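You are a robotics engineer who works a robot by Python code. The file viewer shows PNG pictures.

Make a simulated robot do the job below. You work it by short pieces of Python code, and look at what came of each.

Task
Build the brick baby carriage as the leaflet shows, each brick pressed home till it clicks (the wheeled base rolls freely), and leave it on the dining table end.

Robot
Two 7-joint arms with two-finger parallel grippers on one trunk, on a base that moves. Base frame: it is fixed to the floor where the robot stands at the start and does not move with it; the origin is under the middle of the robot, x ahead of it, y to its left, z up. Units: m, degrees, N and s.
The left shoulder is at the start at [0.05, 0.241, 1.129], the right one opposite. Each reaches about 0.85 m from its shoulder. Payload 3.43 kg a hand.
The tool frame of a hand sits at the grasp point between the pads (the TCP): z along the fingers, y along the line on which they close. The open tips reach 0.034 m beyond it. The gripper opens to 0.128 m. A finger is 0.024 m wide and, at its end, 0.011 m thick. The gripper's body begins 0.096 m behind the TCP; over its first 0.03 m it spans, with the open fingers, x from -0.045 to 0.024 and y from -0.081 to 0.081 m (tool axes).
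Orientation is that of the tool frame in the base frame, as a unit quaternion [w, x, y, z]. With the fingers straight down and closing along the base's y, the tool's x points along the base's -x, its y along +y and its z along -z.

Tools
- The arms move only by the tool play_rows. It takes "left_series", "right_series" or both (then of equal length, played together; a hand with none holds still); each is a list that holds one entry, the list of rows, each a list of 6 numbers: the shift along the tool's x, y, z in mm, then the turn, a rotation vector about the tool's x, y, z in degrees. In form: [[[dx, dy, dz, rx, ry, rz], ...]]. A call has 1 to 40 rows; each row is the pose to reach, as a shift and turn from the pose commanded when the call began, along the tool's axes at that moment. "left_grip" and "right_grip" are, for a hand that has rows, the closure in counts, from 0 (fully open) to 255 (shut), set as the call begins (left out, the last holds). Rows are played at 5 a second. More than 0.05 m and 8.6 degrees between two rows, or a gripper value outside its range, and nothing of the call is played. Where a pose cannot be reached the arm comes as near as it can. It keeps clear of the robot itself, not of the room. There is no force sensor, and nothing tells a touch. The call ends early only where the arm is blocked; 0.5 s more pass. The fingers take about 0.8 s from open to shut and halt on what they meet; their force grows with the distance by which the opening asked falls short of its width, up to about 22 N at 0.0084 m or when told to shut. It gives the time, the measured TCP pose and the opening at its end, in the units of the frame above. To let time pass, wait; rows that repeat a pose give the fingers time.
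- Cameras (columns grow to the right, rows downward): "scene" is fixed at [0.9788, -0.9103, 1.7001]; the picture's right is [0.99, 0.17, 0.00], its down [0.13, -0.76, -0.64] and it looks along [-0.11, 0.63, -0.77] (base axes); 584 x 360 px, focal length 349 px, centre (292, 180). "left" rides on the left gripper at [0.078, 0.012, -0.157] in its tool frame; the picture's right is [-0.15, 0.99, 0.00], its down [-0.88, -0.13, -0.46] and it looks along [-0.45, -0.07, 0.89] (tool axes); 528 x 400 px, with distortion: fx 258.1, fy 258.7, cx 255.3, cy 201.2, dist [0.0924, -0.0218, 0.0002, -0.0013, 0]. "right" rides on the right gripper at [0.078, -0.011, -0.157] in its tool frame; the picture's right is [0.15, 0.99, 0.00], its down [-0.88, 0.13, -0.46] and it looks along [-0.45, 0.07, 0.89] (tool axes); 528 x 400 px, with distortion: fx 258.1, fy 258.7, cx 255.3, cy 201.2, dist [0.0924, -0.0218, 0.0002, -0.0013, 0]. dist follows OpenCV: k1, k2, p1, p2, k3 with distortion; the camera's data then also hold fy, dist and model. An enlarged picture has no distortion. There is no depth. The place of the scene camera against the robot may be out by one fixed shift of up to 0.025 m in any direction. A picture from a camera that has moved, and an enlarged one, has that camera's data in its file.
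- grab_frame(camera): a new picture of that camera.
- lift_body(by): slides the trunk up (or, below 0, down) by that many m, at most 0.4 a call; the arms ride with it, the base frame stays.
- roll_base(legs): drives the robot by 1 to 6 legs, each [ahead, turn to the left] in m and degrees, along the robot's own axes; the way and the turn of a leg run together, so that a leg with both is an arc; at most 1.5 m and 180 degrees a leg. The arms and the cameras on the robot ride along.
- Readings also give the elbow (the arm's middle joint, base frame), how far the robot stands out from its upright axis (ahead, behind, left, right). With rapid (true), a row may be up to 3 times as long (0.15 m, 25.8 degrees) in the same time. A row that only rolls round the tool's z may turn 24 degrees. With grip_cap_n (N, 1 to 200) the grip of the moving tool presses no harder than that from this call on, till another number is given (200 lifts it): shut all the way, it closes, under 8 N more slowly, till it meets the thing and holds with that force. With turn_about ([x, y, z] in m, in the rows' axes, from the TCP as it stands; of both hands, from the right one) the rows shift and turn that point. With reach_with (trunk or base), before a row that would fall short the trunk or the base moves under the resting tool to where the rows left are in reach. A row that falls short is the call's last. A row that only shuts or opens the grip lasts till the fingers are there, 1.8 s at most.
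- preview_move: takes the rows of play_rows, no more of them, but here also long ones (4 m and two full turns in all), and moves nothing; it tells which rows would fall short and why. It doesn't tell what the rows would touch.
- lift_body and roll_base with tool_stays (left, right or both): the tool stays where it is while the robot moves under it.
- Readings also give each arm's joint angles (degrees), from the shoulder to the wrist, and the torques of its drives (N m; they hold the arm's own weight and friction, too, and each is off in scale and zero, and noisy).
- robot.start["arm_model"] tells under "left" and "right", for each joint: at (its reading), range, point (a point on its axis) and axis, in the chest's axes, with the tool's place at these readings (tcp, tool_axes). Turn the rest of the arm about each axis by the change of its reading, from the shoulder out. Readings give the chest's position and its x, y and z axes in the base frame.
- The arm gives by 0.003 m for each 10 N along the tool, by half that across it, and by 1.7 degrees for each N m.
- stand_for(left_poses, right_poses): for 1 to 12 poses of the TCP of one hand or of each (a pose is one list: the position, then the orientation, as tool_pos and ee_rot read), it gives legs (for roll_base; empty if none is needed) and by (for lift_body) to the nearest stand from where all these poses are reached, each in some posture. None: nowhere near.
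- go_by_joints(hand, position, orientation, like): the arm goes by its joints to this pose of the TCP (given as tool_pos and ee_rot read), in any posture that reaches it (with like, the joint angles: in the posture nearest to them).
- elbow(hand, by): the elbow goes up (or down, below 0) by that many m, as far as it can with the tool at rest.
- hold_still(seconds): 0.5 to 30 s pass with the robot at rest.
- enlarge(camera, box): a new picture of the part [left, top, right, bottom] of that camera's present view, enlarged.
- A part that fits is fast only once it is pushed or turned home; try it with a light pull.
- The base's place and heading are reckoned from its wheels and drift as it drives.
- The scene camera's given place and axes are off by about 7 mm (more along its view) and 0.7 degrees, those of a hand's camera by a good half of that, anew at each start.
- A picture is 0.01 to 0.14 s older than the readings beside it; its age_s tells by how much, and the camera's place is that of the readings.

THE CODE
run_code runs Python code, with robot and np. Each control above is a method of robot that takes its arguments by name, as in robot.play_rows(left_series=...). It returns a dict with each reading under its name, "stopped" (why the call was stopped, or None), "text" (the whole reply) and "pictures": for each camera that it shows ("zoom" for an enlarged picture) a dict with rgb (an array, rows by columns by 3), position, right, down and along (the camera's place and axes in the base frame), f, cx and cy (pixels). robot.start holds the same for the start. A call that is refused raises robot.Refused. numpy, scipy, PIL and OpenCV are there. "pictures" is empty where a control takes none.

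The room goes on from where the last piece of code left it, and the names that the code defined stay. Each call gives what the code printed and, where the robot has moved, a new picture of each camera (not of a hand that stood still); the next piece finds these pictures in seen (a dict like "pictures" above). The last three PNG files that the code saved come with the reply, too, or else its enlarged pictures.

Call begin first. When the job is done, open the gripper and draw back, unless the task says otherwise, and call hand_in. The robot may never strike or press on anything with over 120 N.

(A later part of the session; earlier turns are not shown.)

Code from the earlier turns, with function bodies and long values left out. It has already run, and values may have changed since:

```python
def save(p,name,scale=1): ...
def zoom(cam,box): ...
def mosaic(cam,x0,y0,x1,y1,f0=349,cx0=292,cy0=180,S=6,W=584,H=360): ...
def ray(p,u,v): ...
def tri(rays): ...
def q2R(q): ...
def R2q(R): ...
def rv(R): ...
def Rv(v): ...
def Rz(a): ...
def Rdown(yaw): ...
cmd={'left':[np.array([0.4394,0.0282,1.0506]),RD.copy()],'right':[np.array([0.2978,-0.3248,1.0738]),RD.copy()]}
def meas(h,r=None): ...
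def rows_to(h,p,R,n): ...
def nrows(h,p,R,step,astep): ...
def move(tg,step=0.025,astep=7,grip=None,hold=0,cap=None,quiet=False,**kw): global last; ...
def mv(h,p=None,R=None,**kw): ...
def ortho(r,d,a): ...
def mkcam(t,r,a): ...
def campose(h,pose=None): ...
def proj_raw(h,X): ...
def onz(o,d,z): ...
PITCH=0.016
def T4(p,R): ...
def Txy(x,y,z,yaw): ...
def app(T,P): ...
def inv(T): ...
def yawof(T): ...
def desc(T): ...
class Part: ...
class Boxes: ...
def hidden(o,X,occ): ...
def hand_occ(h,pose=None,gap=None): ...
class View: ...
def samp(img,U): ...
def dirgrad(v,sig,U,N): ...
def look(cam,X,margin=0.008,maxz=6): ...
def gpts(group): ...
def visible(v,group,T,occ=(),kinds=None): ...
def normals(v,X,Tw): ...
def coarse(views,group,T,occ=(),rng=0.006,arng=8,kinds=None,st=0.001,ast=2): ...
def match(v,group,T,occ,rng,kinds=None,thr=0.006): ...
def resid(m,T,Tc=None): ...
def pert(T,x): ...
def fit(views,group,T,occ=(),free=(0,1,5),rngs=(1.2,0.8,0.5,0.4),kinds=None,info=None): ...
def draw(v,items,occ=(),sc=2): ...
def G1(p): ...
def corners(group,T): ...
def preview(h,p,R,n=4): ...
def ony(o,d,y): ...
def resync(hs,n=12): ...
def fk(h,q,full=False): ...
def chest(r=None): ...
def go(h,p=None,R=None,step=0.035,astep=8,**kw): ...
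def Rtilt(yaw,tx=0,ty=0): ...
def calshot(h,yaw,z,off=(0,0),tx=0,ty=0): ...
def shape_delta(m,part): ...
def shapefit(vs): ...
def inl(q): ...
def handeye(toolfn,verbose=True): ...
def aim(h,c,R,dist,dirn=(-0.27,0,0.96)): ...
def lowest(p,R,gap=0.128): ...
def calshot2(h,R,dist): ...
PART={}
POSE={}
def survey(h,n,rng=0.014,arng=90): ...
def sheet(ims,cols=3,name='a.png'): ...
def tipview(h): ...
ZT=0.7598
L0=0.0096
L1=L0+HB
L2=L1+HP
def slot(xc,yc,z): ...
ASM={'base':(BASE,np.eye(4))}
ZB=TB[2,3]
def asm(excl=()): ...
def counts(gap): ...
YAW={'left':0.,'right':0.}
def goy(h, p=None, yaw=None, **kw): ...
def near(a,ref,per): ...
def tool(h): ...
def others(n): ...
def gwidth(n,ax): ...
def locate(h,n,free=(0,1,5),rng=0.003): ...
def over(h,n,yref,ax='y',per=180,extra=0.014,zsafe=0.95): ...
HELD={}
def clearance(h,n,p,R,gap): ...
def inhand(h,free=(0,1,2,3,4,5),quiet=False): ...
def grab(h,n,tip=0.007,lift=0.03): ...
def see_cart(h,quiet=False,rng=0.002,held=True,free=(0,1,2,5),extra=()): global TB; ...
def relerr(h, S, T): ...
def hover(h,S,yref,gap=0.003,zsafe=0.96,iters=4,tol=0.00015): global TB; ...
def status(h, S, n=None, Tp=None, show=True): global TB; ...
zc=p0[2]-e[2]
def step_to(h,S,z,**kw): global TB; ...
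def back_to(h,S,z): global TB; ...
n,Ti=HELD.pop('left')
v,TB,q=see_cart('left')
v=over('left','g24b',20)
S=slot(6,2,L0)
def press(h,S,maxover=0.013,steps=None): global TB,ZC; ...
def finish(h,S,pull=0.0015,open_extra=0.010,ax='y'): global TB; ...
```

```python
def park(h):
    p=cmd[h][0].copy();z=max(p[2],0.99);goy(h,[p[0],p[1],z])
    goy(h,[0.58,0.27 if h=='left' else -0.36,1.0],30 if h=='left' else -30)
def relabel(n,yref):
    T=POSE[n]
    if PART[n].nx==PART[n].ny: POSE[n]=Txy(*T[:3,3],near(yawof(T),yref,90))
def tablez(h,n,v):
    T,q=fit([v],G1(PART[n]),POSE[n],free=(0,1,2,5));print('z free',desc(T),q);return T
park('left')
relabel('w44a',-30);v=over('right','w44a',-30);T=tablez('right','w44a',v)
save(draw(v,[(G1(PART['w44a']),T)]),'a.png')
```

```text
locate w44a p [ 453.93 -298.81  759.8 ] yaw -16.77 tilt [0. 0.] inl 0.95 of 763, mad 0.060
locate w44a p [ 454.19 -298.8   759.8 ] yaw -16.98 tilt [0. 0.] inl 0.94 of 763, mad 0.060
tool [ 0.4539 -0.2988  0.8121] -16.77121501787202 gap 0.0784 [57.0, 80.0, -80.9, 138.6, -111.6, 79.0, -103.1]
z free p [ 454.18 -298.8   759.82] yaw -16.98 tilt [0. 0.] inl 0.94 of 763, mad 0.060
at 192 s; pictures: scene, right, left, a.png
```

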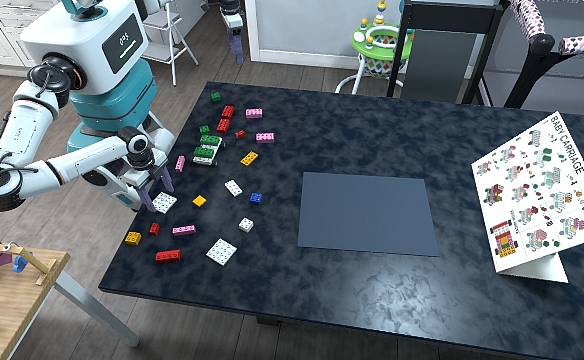

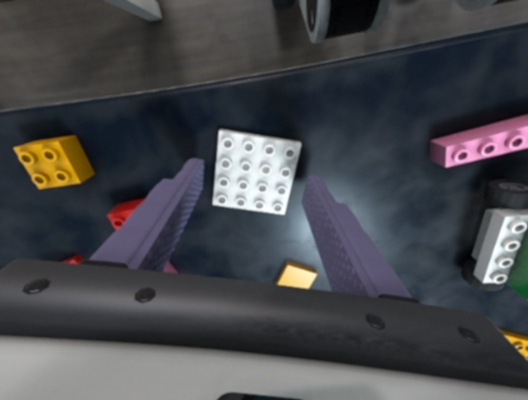

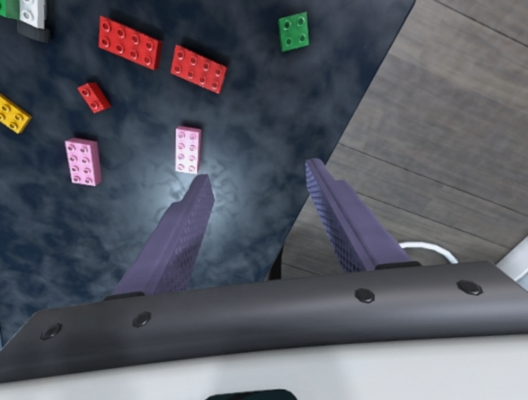

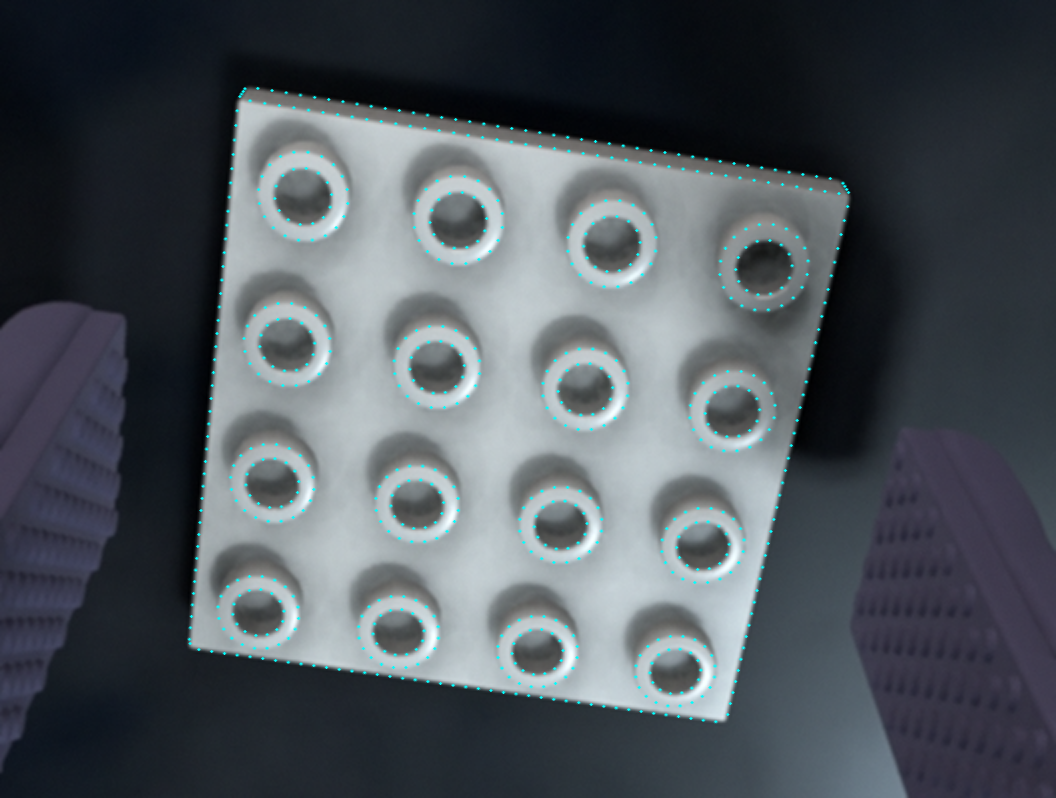

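```python
grab('right','w44a',tip=0.0012)
S=slot(2,2,L1);hover('right',S,-90,iters=2,tol=0.0003)
```

```text
finger clearance (np.float64(0.04024576432918397), 'r12b')
right cmd [ 0.4542 -0.2988  0.795 ] err mm [ 0.9  0.1 -0.4] rot [-0.13 -0.1  -0.15] gap 0.063
gap 0.063 expected in hand [ 0.   0.  35.2]
in hand 4dof [ 0.57  0.32 35.82] rot [0.   0.   0.18] inl 0.90 of 723, mad 0.059
in hand 6dof [ 0.62  0.29 35.75] rot [0.2  0.16 0.21] inl 0.89 of 723, mad 0.054
cart p [533.64 -59.1  782.52] yaw 88.61 tilt [0. 0.] inl 0.76 of 898, mad 0.102
cart p [533.87 -58.91 782.98] yaw 88.76 tilt [0. 0.] inl 0.74 of 812, mad 0.104
  err mm [-0.2   0.32  6.44] yaw -0.15
cart p [533.55 -58.98 782.29] yaw 88.93 tilt [0. 0.] inl 0.73 of 812, mad 0.099
  err mm [ 0.08 -0.23  7.59] yaw -0.16
[76.8, 32.3, -87.9, 118.8, -102.2, 90.9, -2.6]
at 201 s; pictures: scene, right, a.png
```

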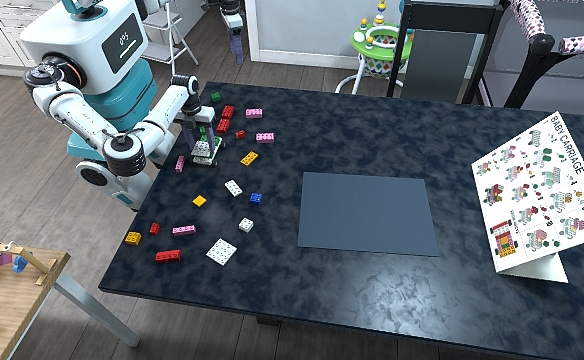

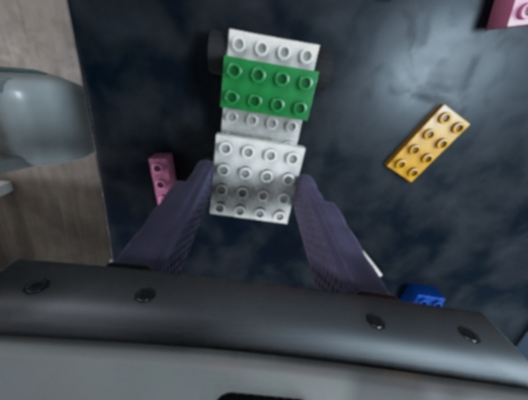

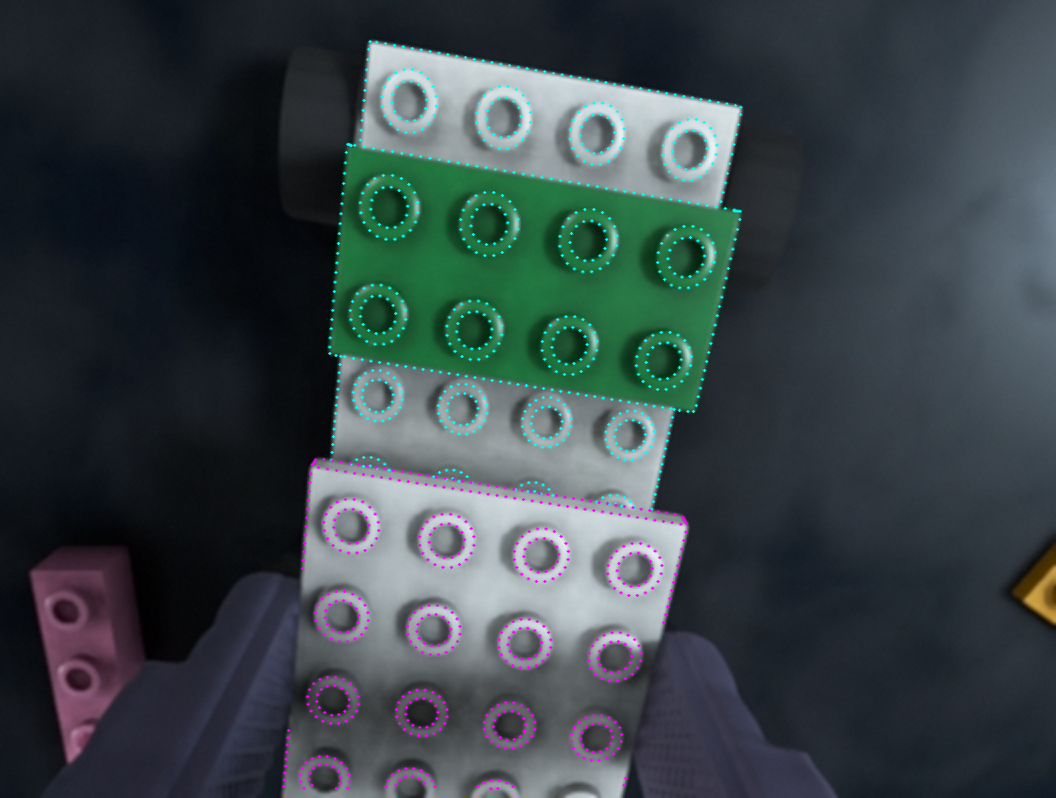

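```python
if press('right',S): finish('right',S)
```

```text
3.5 rel mm [ 0.69 -0.24  3.72] rot [-0.18  0.16 -0.17] | cart p [533.3  -59.71 782.17] yaw 88.93 tilt [-0.05  0.06] | give [ 0.9 -0.2  0.4] | inhand [ 0.55  0.29 35.69] inl 0.74 inl 0.94
1.0 rel mm [-0.11 -0.06  3.  ] rot [-0.07  0.22  0.01] | cart p [533.53 -58.94 780.36] yaw 88.76 tilt [0.07 0.11] | give [ 0.6 -0.5  1.5] | inhand [ 0.55  0.29 35.69] inl 0.74 inl 0.94
-1.0 rel mm [-0.08 -0.09  2.76] rot [-0.01  0.26  0.  ] | cart p [533.47 -59.   778.56] yaw 88.75 tilt [0.15 0.17] | give [1.1 0.5 4.3] | inhand [ 0.55  0.31 35.7 ] inl 0.74 inl 0.94
-3.0 rel mm [0.69 0.25 0.2 ] rot [-0.49 -0.05 -0.04] | cart p [533.45 -58.91 780.76] yaw 88.84 tilt [0.09 0.13] | give [0.2 0.8 1.6] | inhand [ 1.4  -0.04 34.08] inl 0.74 inl 0.38
CLICK
pull rel mm [0.58 0.29 0.04] rot [-0.59 -0.33 -0.03] | cart p [533.46 -58.91 784.05] yaw 88.85 tilt [0.07 0.13] | give [ 0.8 -1.3 -1.1] | inhand [ 1.29 -0.08 34.27] inl 0.75 inl 0.38
cart p [534.3  -58.95 784.97] yaw 88.93 tilt [0. 0.] inl 0.60 of 1533, mad 0.140
after rel mm [-0.07 -0.12  2.45] rot [ 0.   -0.46  0.04] | cart p [534.23 -58.89 782.8 ] yaw 88.82 tilt [0.04 0.17] | give [-0.1 -1.9  0.7] | inhand [ 0.7   1.07 61.59] inl 0.73 inl 0.95
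at 210 s; pictures: scene, right, a.png
```

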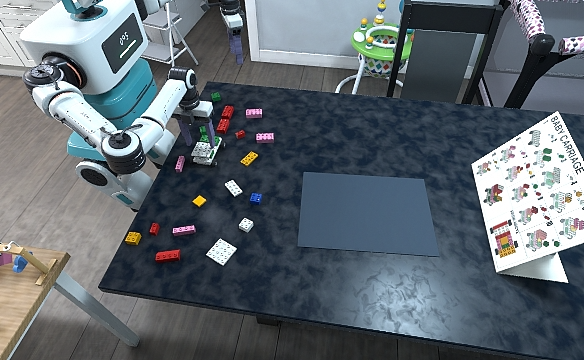

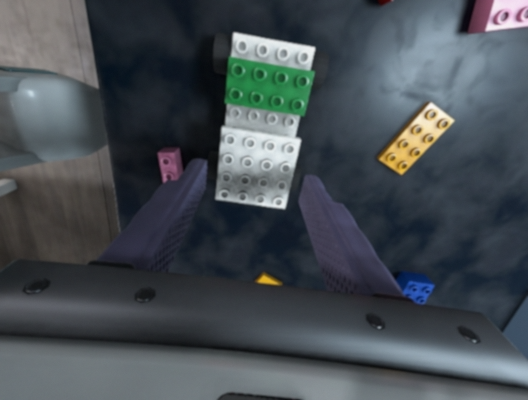

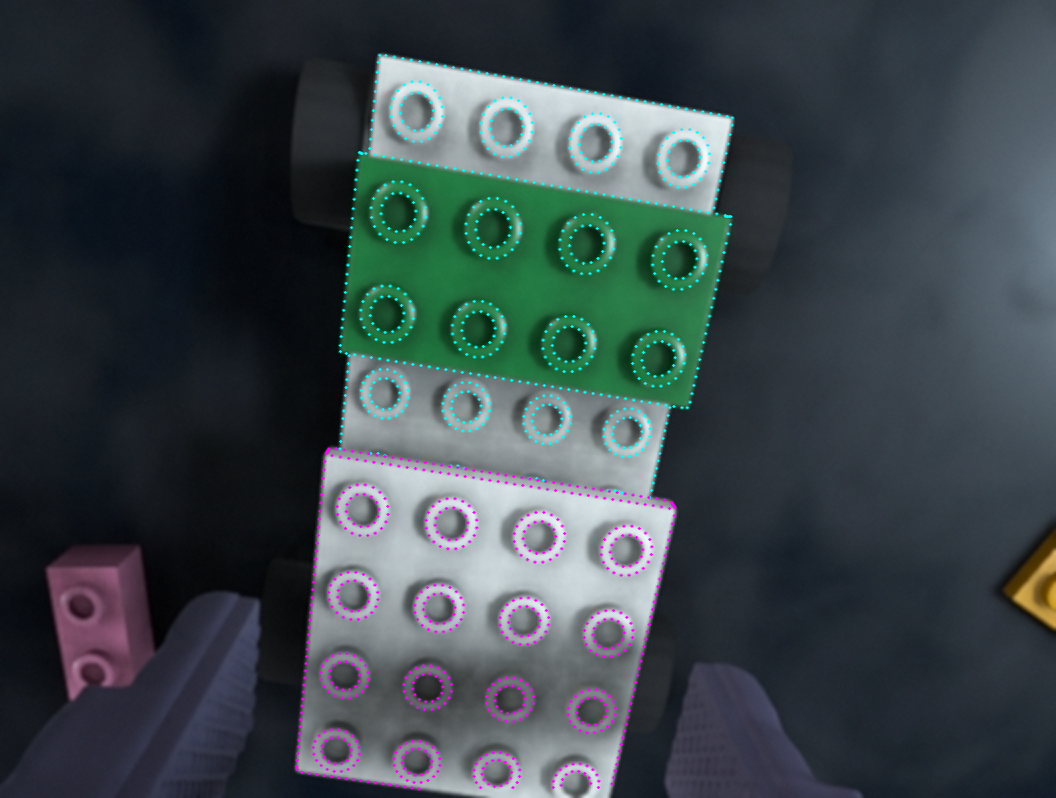

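```python
def fitpart(v,n,Tc,S,oc,starts,extra_starts=()):
    g=G1(PART[n]);best=None
    for T0 in [Tc@S@Txy(0,0,z,0) for z in starts]+list(extra_starts):
        T,q=fit([v],g,T0,occ=oc,free=(0,1,2,5),rngs=(1.0,0.6,0.4))
        T,q=fit([v],g,T,occ=oc,free=range(6),rngs=(0.5,0.4))
        if best is None or inl(q)>best[0]+0.005: best=(inl(q),T,q)
    return best[1],best[2]
def status(h,S,n=None,Tp=None,show=True,starts=(0.0,0.0025)):
    held=n is None
    if held: n,Ti=HELD[h];Tp=tool(h)@Ti
    g=G1(PART[n]);ex=[(PART[n],Tp)];A=asm([n])
    v=look(h,corners(A,TB),0.006)
    best=None
    for dz in (0,-0.002,0.002):
        T=coarse([v],A,T4(TB[:3,3]+[0,0,dz],TB[:3,:3]),occ=ex,rng=0.002,arng=0,st=0.0005)
        T,q=fit([v],A,T,occ=ex,free=(0,1,2,5),rngs=(1.5,1.0,0.6,0.4))
        T,q=fit([v],A,T,occ=ex,free=range(6),rngs=(0.6,0.4))
        if best is None or inl(q)>best[0]: best=(inl(q),T,q)
        if best[0]>0.66: break
    _,T,q=best
    v2=look(h,corners(g,Tp),0.006);oc=[(p,T@t) for p,t in A]
    Tp,q2=fitpart(v2,n,T,S,oc,starts,[Tp] if held else [])
    D=inv(T@S)@Tp;Dr=Rz(-near(0,yawof(D),90))@D[:3,:3]
    pm,Rm=meas(h)
    print('rel mm',np.round(D[:3,3]*1000,2),'rot',np.round(rv(Dr),1),'| cart',desc(T),'| give %.1f'%((pm-cmd[h][0])[2]*1000),'| inhand',np.round((inv(tool(h))@Tp)[:3,3]*1000,1),q[4:8],q2[4:8])
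    status.q=(inl(q),inl(q2));status.v=(v,v2)
    if show: save(draw(v,[(A,T),(g,Tp)]),'a.png')
    return T,Tp,D
def tamp(h,n,gap,off=(0,0),yref=None,maxover=0.014,top=None,steps=None):
    global TB
    S=ASM[n][1];P=PART[n];top=(P.H+(0 if P.kind=='tile' else 0.0042)) if top is None else top
    yaw=near(yawof(TB),YAW[h] if yref is None else yref,90)
    def tgt(dz): return app(TB,S[:3,3]+[off[0],off[1],top+dz+0.034])
    goy(h,[*cmd[h][0][:2],max(cmd[h][0][2],tgt(0.012)[2])])
    goy(h,tgt(0.012),yaw,grip=counts(gap),hold=3)
    T,Tp,D=status(h,S,n,TB@S);TB=Txy(*T[:3,3],yawof(T))
    p=tgt(0);zb=TB[2,3]
    for d in (steps or [0.001,-0.003,-0.006]+list(np.arange(-0.008,-maxover-1e-6,-0.002))):
        mv(h,p+[0,0,d],step=0.0015,hold=2,quiet=True);pm,_=meas(h);TB[2,3]=ZB-(pm[2]-cmd[h][0][2])
        print('%.1f'%(d*1000),end=' ');T,Tp,D=status(h,S,n,TB@S);TB=Txy(*T[:3,3],yawof(T))
        if D[2,3]<0.0008 and min(status.q)>0.55 and d<-0.002: print('CLICK');break
        if np.abs(rv(T[:3,:3])[:2]).max()>2.5: print('TILT');break
    mv(h,p+[0,0,0.003],step=0.002,quiet=True);mv(h,p+[0,0,0.03],step=0.01,hold=1,quiet=True);TB[2,3]=ZB
    print('after',end=' ');T,Tp,D=status(h,S,n,TB@S);TB=Txy(*T[:3,3],yawof(T))
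TB=Txy(0.53423,-0.05889,ZB,88.82)
tamp('right','w44a',0.038)
```

```text
rel mm [-0.15 -0.06  2.36] rot [ 0.1 -0.3 -0. ] | cart p [533.53 -59.41 782.82] yaw 88.76 tilt [-0.01  0.09] | give -0.8 | inhand [-0.6 -0.7 53.9] 0.75 0.91
1.0 rel mm [-0.1  -0.09  2.47] rot [-0.  -0.4  0. ] | cart p [533.52 -59.17 780.93] yaw 88.72 tilt [0.22 0.24] | give 2.1 | inhand [ 0.3  0.2 44.9] 0.75 0.94
-3.0 rel mm [-0.13 -0.08  2.44] rot [ 0.  -0.3  0. ] | cart p [533.52 -59.21 776.91] yaw 88.71 tilt [0.2  0.31] | give 6.1 | inhand [ 0.2  0.1 44.9] 0.75 0.93
-6.0 rel mm [-0.15 -0.13  2.21] rot [ 0.1 -0.3  0. ] | cart p [533.5  -59.2  774.13] yaw 88.71 tilt [0.15 0.33] | give 8.6 | inhand [ 0.2  0.1 44.9] 0.74 0.93
-8.0 rel mm [-0.17 -0.1  -0.52] rot [ 0.1 -0.3  0. ] | cart p [533.56 -59.16 774.89] yaw 88.70 tilt [0.12 0.3 ] | give 7.2 | inhand [ 0.2  0.1 44.9] 0.75 0.92
CLICK
after rel mm [-0.17 -0.17 -0.51] rot [ 0.2 -0.3  0.1] | cart p [533.37 -59.21 782.58] yaw 88.77 tilt [-0.07  0.09] | give 0.1 | inhand [ 0.1 -0.  75.3] 0.74 0.95
at 219 s; pictures: scene, right, a.png
```

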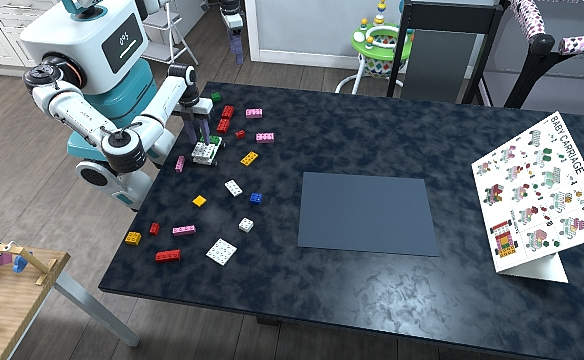

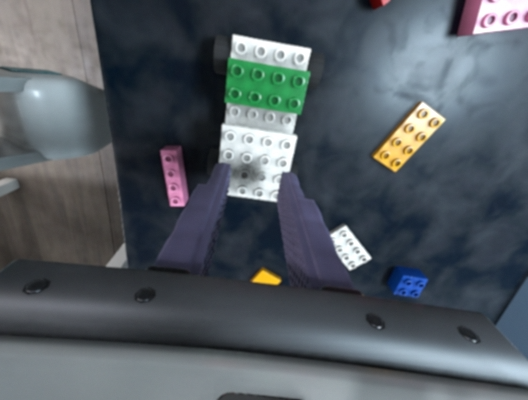

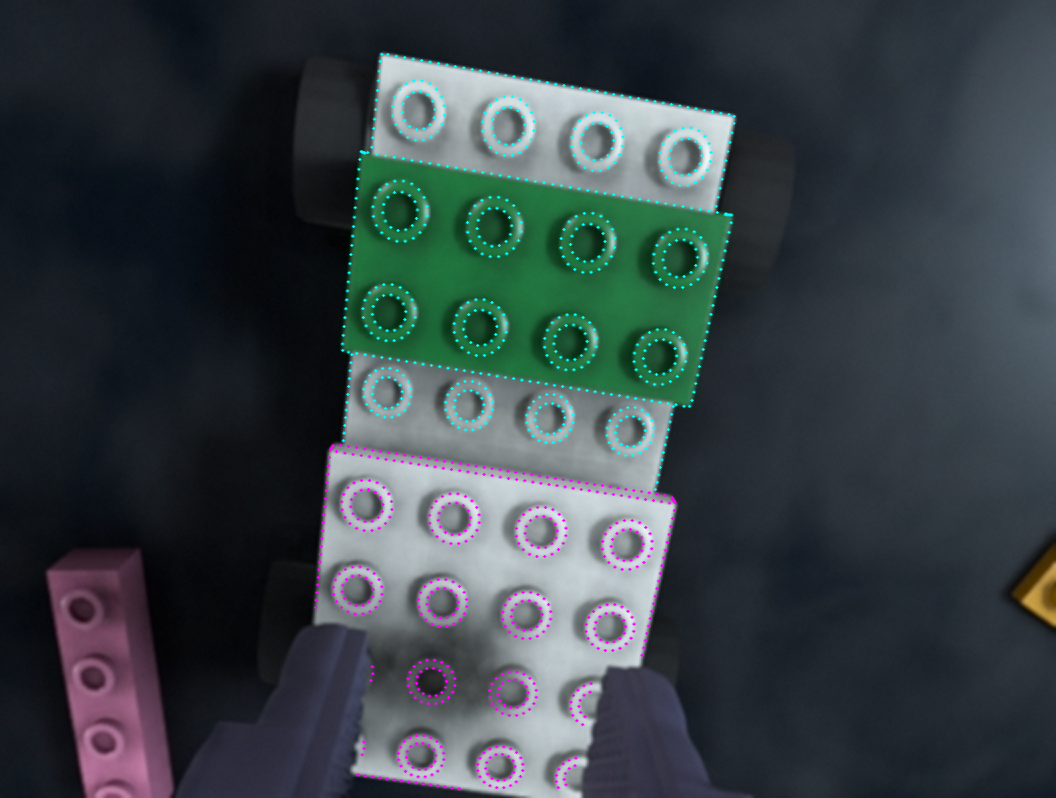

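```python
relabel('w44b',-30);v=over('right','w44b',-30);T=tablez('right','w44b',v)
grab('right','w44b',tip=0.001+(T[2,3]-ZT))
S=slot(6,2,L1);Sb=S@Txy(0.0003,0,0,0);hover('right',Sb,-90,gap=0.010,iters=2,tol=0.0003)
```

```text
locate w44b p [ 697.59 -442.8   759.8 ] yaw -23.04 tilt [0. 0.] inl 0.93 of 763, mad 0.060
locate w44b p [ 696.83 -443.58  759.8 ] yaw -23.16 tilt [0. 0.] inl 0.87 of 763, mad 0.097
tool [ 0.6976 -0.4428  0.8121] -23.042847794953744 gap 0.0779 [74.3, 57.2, -83.5, 70.8, -96.0, 81.1, -143.6]
z free p [ 697.11 -443.67  758.95] yaw -23.16 tilt [0. 0.] inl 0.93 of 763, mad 0.054
finger clearance (np.float64(0.042810259083208346), 'w22')
right cmd [ 0.6968 -0.4436  0.7939] err mm [-1.  -0.3  0.2] rot [-0.34  0.07 -0.15] gap 0.0628
gap 0.0628 expected in hand [ 0.      0.     34.1499]
in hand 4dof [-0.51  0.31 34.53] rot [ 0.    0.   -0.33] inl 0.86 of 724, mad 0.053
in hand 6dof [-0.51  0.33 34.53] rot [-0.2   0.02 -0.37] inl 0.86 of 723, mad 0.049
cart p [534.47 -58.22 783.24] yaw 88.92 tilt [0. 0.] inl 0.79 of 736, mad 0.109
cart p [534.21 -58.38 782.87] yaw 89.02 tilt [0. 0.] inl 0.74 of 618, mad 0.120
  err mm [ 0.17 -0.3  14.27] yaw -0.10
cart p [533.59 -58.45 782.85] yaw 88.64 tilt [0. 0.] inl 0.75 of 625, mad 0.120
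  err mm [ 0.08 -0.42 13.93] yaw 0.37
[80.6, 19.3, -89.7, 110.9, -99.2, 90.7, 2.6]
at 235 s; pictures: scene, right, a.png
```

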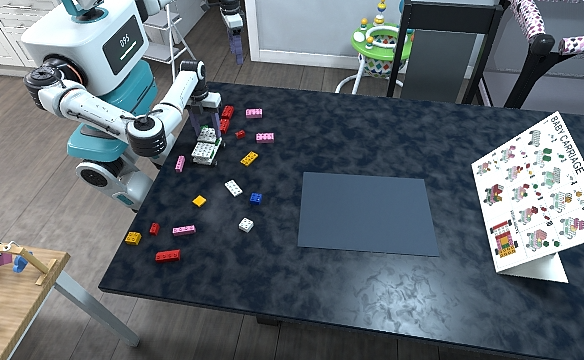

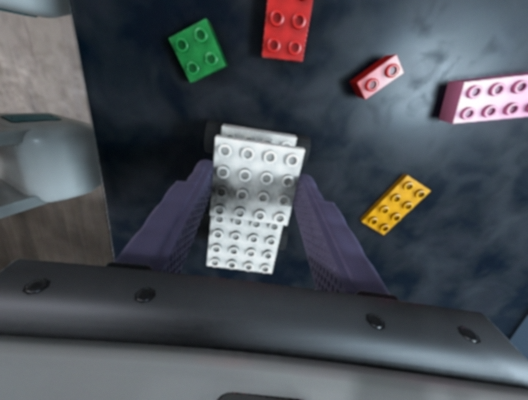

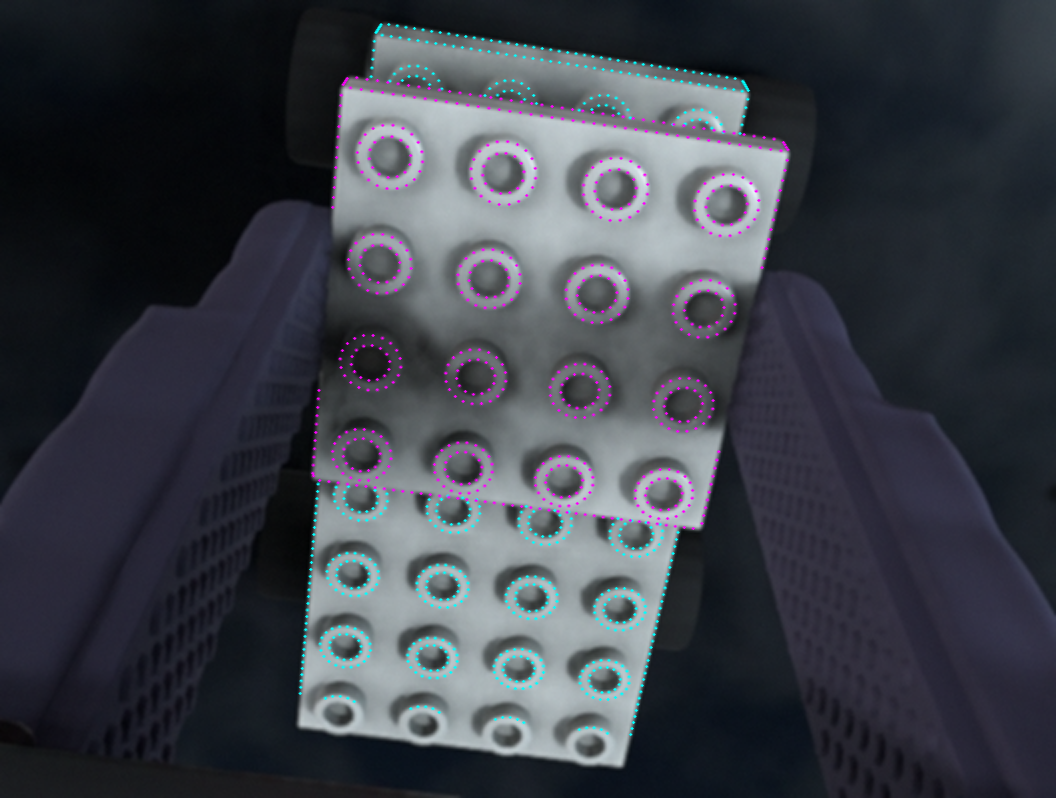

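```python
DZ=-0.00045
for k in ASM:
    if k!='base': ASM[k]=(ASM[k][0],Txy(0,0,DZ,0)@ASM[k][1])
def slot(xc,yc,z): return Txy((xc-4)*PITCH,(yc-2)*PITCH,z+DZ,0)
S=slot(6,2,L1);Sb=S@Txy(0.0003,0,0,0)
def lower(h,S,Sb,zs,gain=0.8,tol=0.0002):
    # go down to heights zs above home, correcting sideways on the way
    global TB,ZC
    for z in zs:
        e,a=relerr(h,Sb,TB);p0=cmd[h][0].copy();ZC=p0[2]-e[2]
        c=np.where(abs(e[:2])>tol,e[:2]*gain,0);p=p0-TB[:3,:3]@np.r_[c,0];p[2]=ZC+z
        goy(h,p,YAW[h]-(a*gain if abs(a)>0.15 else 0),step=0.002,hold=2);print('%.1f'%(z*1000),end=' ')
        T,Tp,D=status(h,S,starts=());TB=Txy(*T[:3,3],yawof(T))
        if D[2,3]>z+0.0012: print('HIGH');return False
    return True
lower('right',S,Sb,[0.010,0.0075,0.005,0.0035])
```

```text
10.0 rel mm [0.49 0.24 8.88] rot [-0.2 -0.7 -0.2] | cart p [534.33 -58.04 783.62] yaw 88.98 tilt [-0.32 -0.76] | give -0.1 | inhand [-0.5  0.3 34.4] 0.81 0.92
7.5 rel mm [ 0.65 -0.71  7.39] rot [-0.1 -0.5 -0.2] | cart p [533.73 -58.08 783.49] yaw 89.12 tilt [-0.16 -0.55] | give -0.7 | inhand [-0.5  0.3 34.5] 0.82 0.93
5.0 rel mm [0.57 0.44 4.87] rot [-0.1 -0.5  0.4] | cart p [534.22 -58.03 783.41] yaw 88.77 tilt [-0.18 -0.54] | give 0.2 | inhand [-0.5  0.3 34.4] 0.82 0.91
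3.5 rel mm [-0.29  0.04  2.91] rot [ 0.  -0.6 -0.1] | cart p [534.29 -57.12 783.73] yaw 88.95 tilt [-0.01 -0.66] | give -0.1 | inhand [-0.5  0.3 34.4] 0.82 0.90
at 239 s; pictures: scene, right, a.png
```

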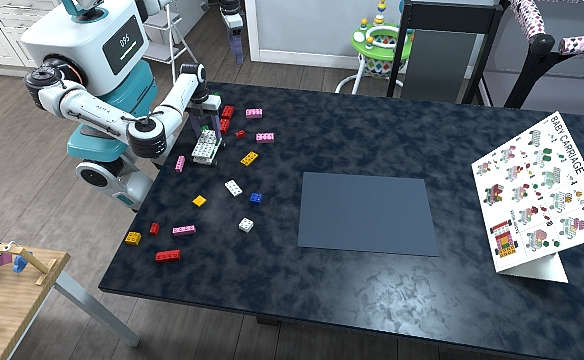

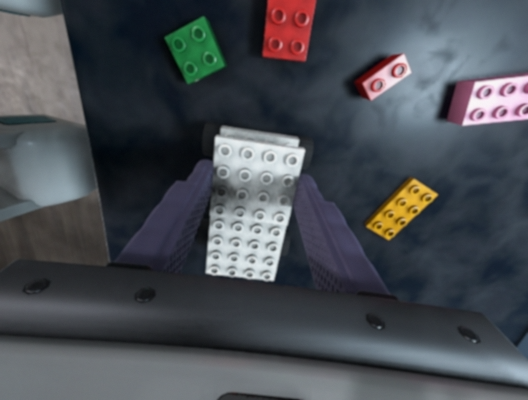

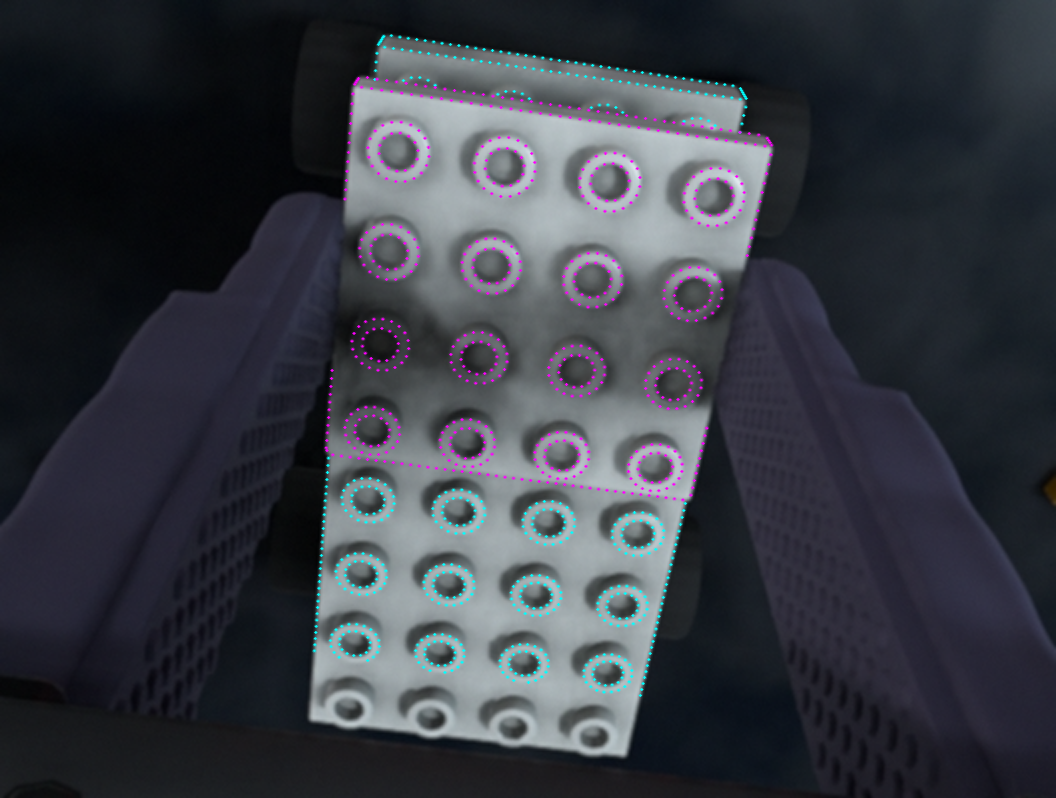

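```python
def setdown(h,S,push=0.0015,open_extra=0.010,ax='y',up=0.016):
    n,Ti=HELD[h]
    if push: mv(h,cmd[h][0]-[0,0,push],step=0.001,hold=2,quiet=True);mv(h,cmd[h][0]+[0,0,push*0.7],step=0.001,hold=1,quiet=True)
    mv(h,grip=counts(gwidth(n,ax)+open_extra),hold=3,quiet=True)
    mv(h,cmd[h][0]+[0,0,up],step=0.006,hold=1,quiet=True)
    HELD.pop(h);TB[2,3]=ZB;ASM[n]=(PART[n],S)
setdown('right',S,up=0.022)
tamp('right','w44b',0.038)
```

```text
rel mm [-0.24  0.02  2.58] rot [-0.   0.4 -0.1] | cart p [534.82 -56.99 783.62] yaw 88.95 tilt [-0.08 -0.61] | give -0.4 | inhand [-0.4  0.5 52.6] 0.80 0.90
1.0 rel mm [-0.25  0.02  2.62] rot [ 0.4  0.6 -0.2] | cart p [534.02 -57.12 781.41] yaw 89.04 tilt [-0.14 -0.58] | give 1.5 | inhand [-0.7 -0.9 44.9] 0.79 0.88
-3.0 rel mm [-0.25  0.05  2.35] rot [ 0.2  0.3 -0.1] | cart p [533.9  -57.25 777.83] yaw 89.00 tilt [ 0.07 -0.34] | give 5.1 | inhand [-0.7 -1.  44.9] 0.79 0.89
-6.0 rel mm [-0.25  0.08  2.  ] rot [ 0.2  0.2 -0.1] | cart p [533.88 -57.28 775.23] yaw 88.98 tilt [ 0.13 -0.27] | give 8.4 | inhand [-0.7 -1.  44.8] 0.82 0.89
-8.0 rel mm [-0.45  0.09 -0.26] rot [ 0.3  0.6 -0.1] | cart p [533.86 -57.27 775.64] yaw 88.96 tilt [ 0.16 -0.12] | give 7.3 | inhand [-0.8 -1.  44.8] 0.77 0.92
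CLICK
after rel mm [-0.39  0.07 -0.27] rot [ 0.2  0.  -0.1] | cart p [534.44 -56.61 783.81] yaw 88.99 tilt [-0.14 -0.26] | give -1.2 | inhand [-0.1 -0.6 74.5] 0.79 0.93
at 252 s; pictures: scene, right, a.png
```

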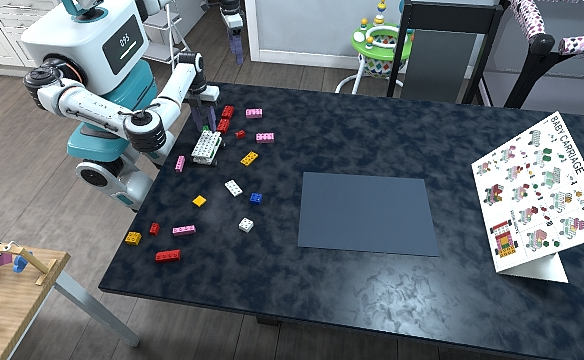

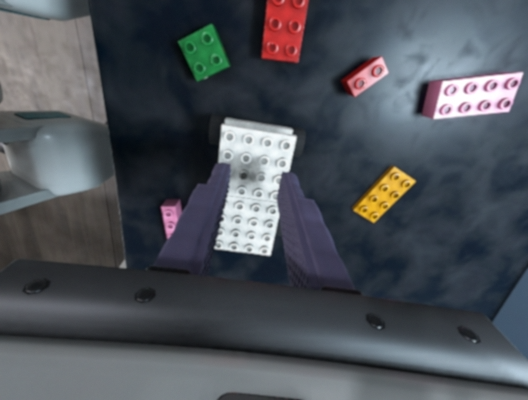

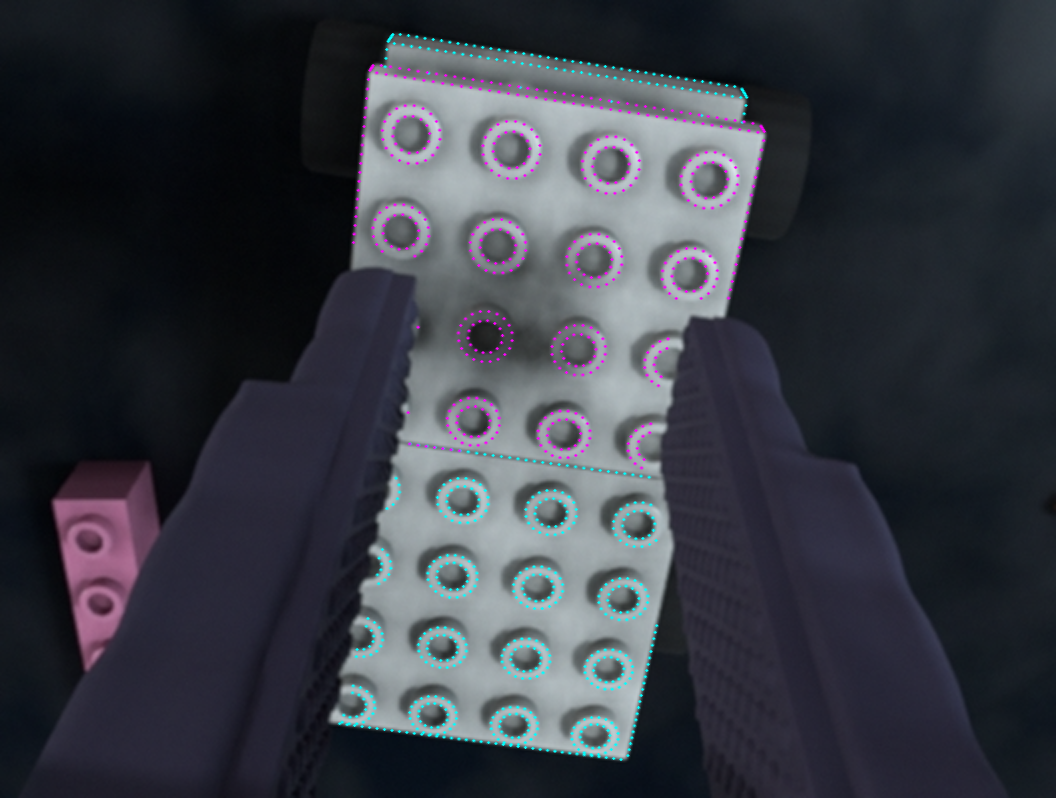

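```python
park('right')
def observe(h,R,dist,dz=0.035,via=True):
    c=TB[:3,3]+[0,0,dz];p=aim(h,c,R,dist);print(p,'lowest',lowest(p,R))
    assert lowest(p,R)>0.80
    go(h,p+[0,0,0.06],R,quiet=True);go(h,p,R,quiet=True,hold=1)
    v,T,q=see_cart(h,rng=0.003);T,q=fit([v],asm(),T,free=range(6));print(desc(T),q)
    for k in ASM:
        if k=='base': continue
        oc=[(p_,T@t) for p_,t in asm([k])];g=G1(PART[k])
        if len(visible(v,g,T@ASM[k][1],oc)[0])<40: continue
        Tk,q=fit([v],g,T@ASM[k][1],occ=oc,free=(2,),rngs=(1.5,1,0.6,0.4));print('  ',k,'dz %.2f'%((Tk[2,3]-(T@ASM[k][1])[2,3])*1000),q)
    return v,T
def unobserve(h):
    go(h,cmd[h][0]+[0,0,0.08],quiet=True);YAW[h]=60 if h=='left' else -60
    go(h,[0.58,0.25 if h=='left' else -0.34,1.0],Rdown(YAW[h]),quiet=True)
goy('left',[0.58,0.2,1.0],70,grip=0)
v,T=observe('left',Rtilt(68,0,72),0.33)
save(v.rgb,'a.png',2);save(draw(v,[(asm(),T)]),'b.png')
```

```text
[0.6001 0.0809 0.879 ] lowest 0.8325411182854602
cart p [532.27 -58.55 781.09] yaw 89.08 tilt [0. 0.] inl 0.54 of 2062, mad 0.152
p [532.79 -57.   781.88] yaw 88.90 tilt [-0.18 -0.53] inl 0.66 of 2061, mad 0.109
   g24a dz 0.02 inl 0.39 of 66, mad 0.290
   g24b dz 0.04 inl 0.69 of 96, mad 0.069
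   w44a dz -0.04 inl 0.74 of 713, mad 0.108
   w44b dz 0.02 inl 0.82 of 784, mad 0.063
at 261 s; pictures: scene, right, left, a.png, b.png
```

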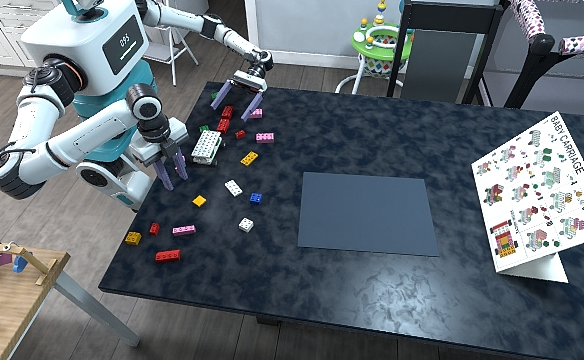

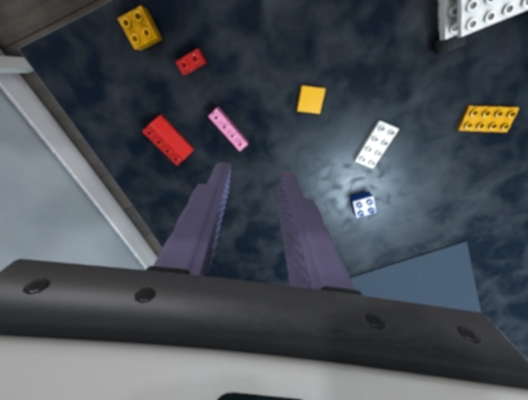

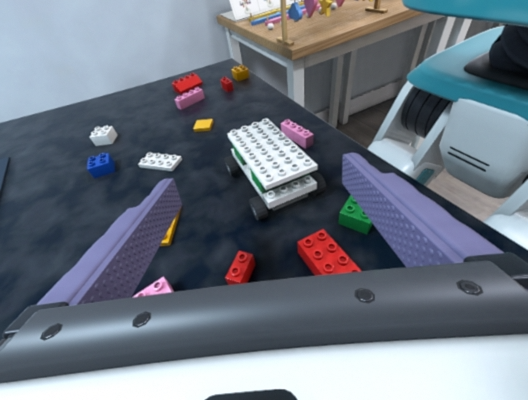

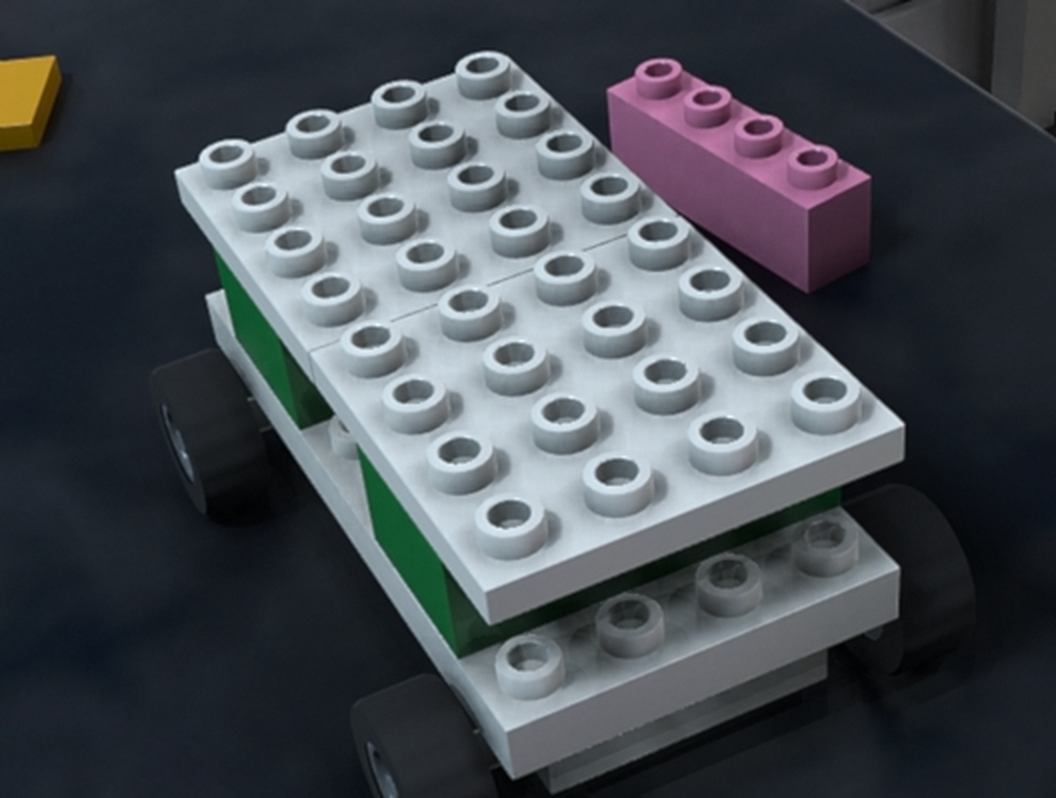

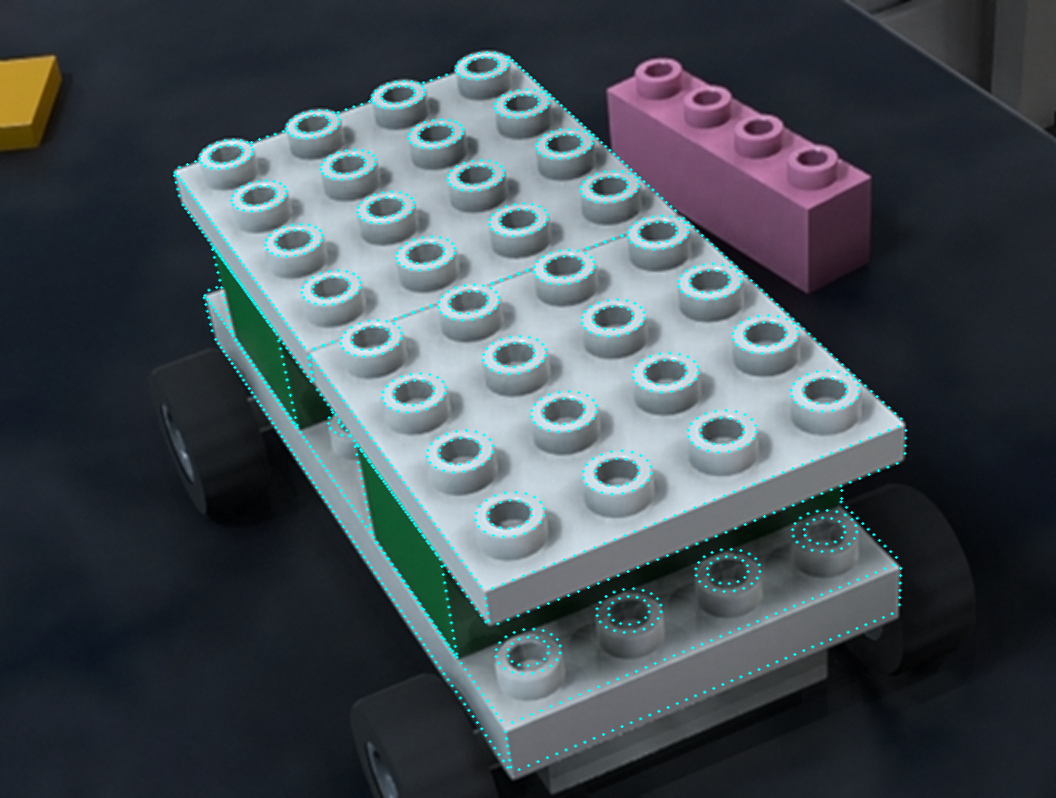

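```python
A0=dict(ASM)
for dz in (-0.0008,-0.0004,0,0.0004,0.0008,0.0012):
    A=[(p,t if k=='base' else Txy(0,0,dz-DZ,0)@t) for k,(p,t) in A0.items()]
    best=(0,)
    for T0 in (T,Txy(0.5345,-0.0566,ZB-0.0005,89)):
        T1=coarse([v],A,T0,rng=0.002,arng=0,st=0.0004)
        T1,q=fit([v],A,T1,free=range(6),rngs=(1.5,1.2,1,0.8,0.6,0.4,0.4))
        if inl(q)>best[0]: best=(inl(q),T1,q)
    print(dz,desc(best[1]),best[2])
```

```text
-0.0008 p [532.79 -57.   782.23] yaw 88.90 tilt [-0.17 -0.53] inl 0.66 of 2061, mad 0.107
-0.0004 p [532.79 -57.   781.83] yaw 88.90 tilt [-0.17 -0.53] inl 0.65 of 2061, mad 0.110
0 p [532.86 -56.9  781.5 ] yaw 88.88 tilt [-0.22 -0.53] inl 0.67 of 2095, mad 0.108
0.0004 p [532.87 -56.83 781.14] yaw 88.87 tilt [-0.2  -0.54] inl 0.71 of 2102, mad 0.106
0.0008 p [532.78 -56.86 780.71] yaw 88.87 tilt [-0.11 -0.55] inl 0.73 of 2109, mad 0.102
0.0012 p [532.55 -57.4  779.97] yaw 88.89 tilt [-0.03 -0.48] inl 0.73 of 2109, mad 0.105
at 261 s; pictures: none, as the robot has not moved
```

```python
T0=Txy(0.5328,-0.0569,0.7815,88.88)
res={}
for k in ['w44b','w44a','base']:
    p,t=ASM[k];oc=[(p_,T@t_) for p_,t_ in asm([k])]
    best=(0,)
    for dz in(0,-0.001,0.001):
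        Tk=coarse([v],G1(p),Txy(0,0,dz,0)@T@t,occ=oc,rng=0.0016,arng=0,st=0.0004)
        Tk,q=fit([v],G1(p),Tk,occ=oc,free=range(6),rngs=(1.2,1,0.8,0.6,0.4,0.4))
        if inl(q)>best[0]: best=(inl(q),Tk,q)
    res[k]=best[1];print(k,desc(best[1]@inv(t)),best[2])
im=draw(v,[(G1(ASM[k][0]),res[k]) for k in res],sc=4);save(im[150:1000,600:1900],'a.png')
```

```text
w44b p [532.73 -57.15 782.02] yaw 88.82 tilt [-0.17 -0.32] inl 0.87 of 784, mad 0.060
w44a p [532.69 -57.32 781.66] yaw 88.81 tilt [-0.06 -0.53] inl 0.74 of 713, mad 0.107
base p [533.09 -55.93 781.83] yaw 88.69 tilt [ 0.1  -0.42] inl 0.59 of 432, mad 0.112
at 261 s; pictures: a.png
```

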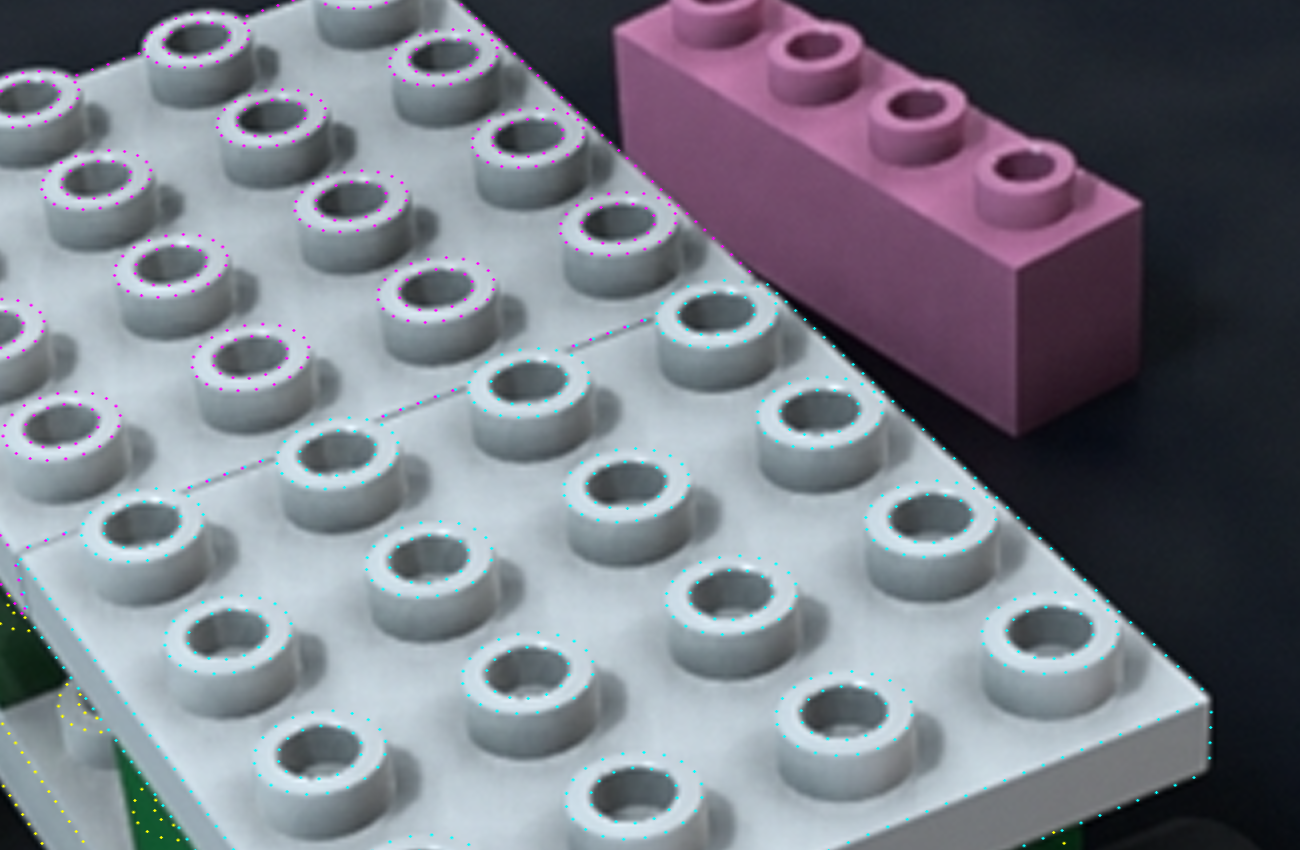

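```python
for k in ASM:
    if k!='base': ASM[k]=(ASM[k][0],Txy(0,0,-DZ,0)@ASM[k][1])
DZ=0.0;TB=Txy(0.5342,-0.057,ZB,88.9)
unobserve('left');park('left')
relabel('w22',-30);v=over('right','w22',-30);grab('right','w22')
S=slot(3,2,L2);hover('right',S,-90,iters=2,tol=0.0003)
```

```text
locate w22 p [ 748.93 -343.58  759.8 ] yaw -21.12 tilt [0. 0.] inl 0.92 of 271, mad 0.058
locate w22 p [ 749.01 -344.66  759.8 ] yaw -21.17 tilt [0. 0.] inl 0.85 of 269, mad 0.071
tool [ 0.7489 -0.3436  0.8249] -21.123539091855644 gap 0.0459 [74.6, 42.5, -78.5, 65.0, -100.6, 85.9, -137.2]
finger clearance (np.float64(0.052032644892020266), 'blue')
right cmd [ 0.749  -0.3447  0.8008] err mm [-0.8 -0.2  0.7] rot [ 0.09 -0.13 -0.04] gap 0.0306
gap 0.0306 expected in hand [ 0.  0. 41.]
in hand 4dof [-0.57  0.36 42.2 ] rot [0.   0.   0.01] inl 0.85 of 226, mad 0.072
in hand 6dof [-0.55  0.14 42.43] rot [0.63 0.37 0.27] inl 0.88 of 226, mad 0.046
cart p [533.22 -57.15 783.01] yaw 89.02 tilt [0. 0.] inl 0.78 of 1005, mad 0.096
cart p [532.99 -57.31 782.96] yaw 89.11 tilt [0. 0.] inl 0.78 of 953, mad 0.096
  err mm [ 0.17 -0.2   6.96] yaw -0.08
[80.0, 28.6, -88.0, 117.4, -99.0, 91.5, -0.3]
at 281 s; pictures: scene, right, left, a.png
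```

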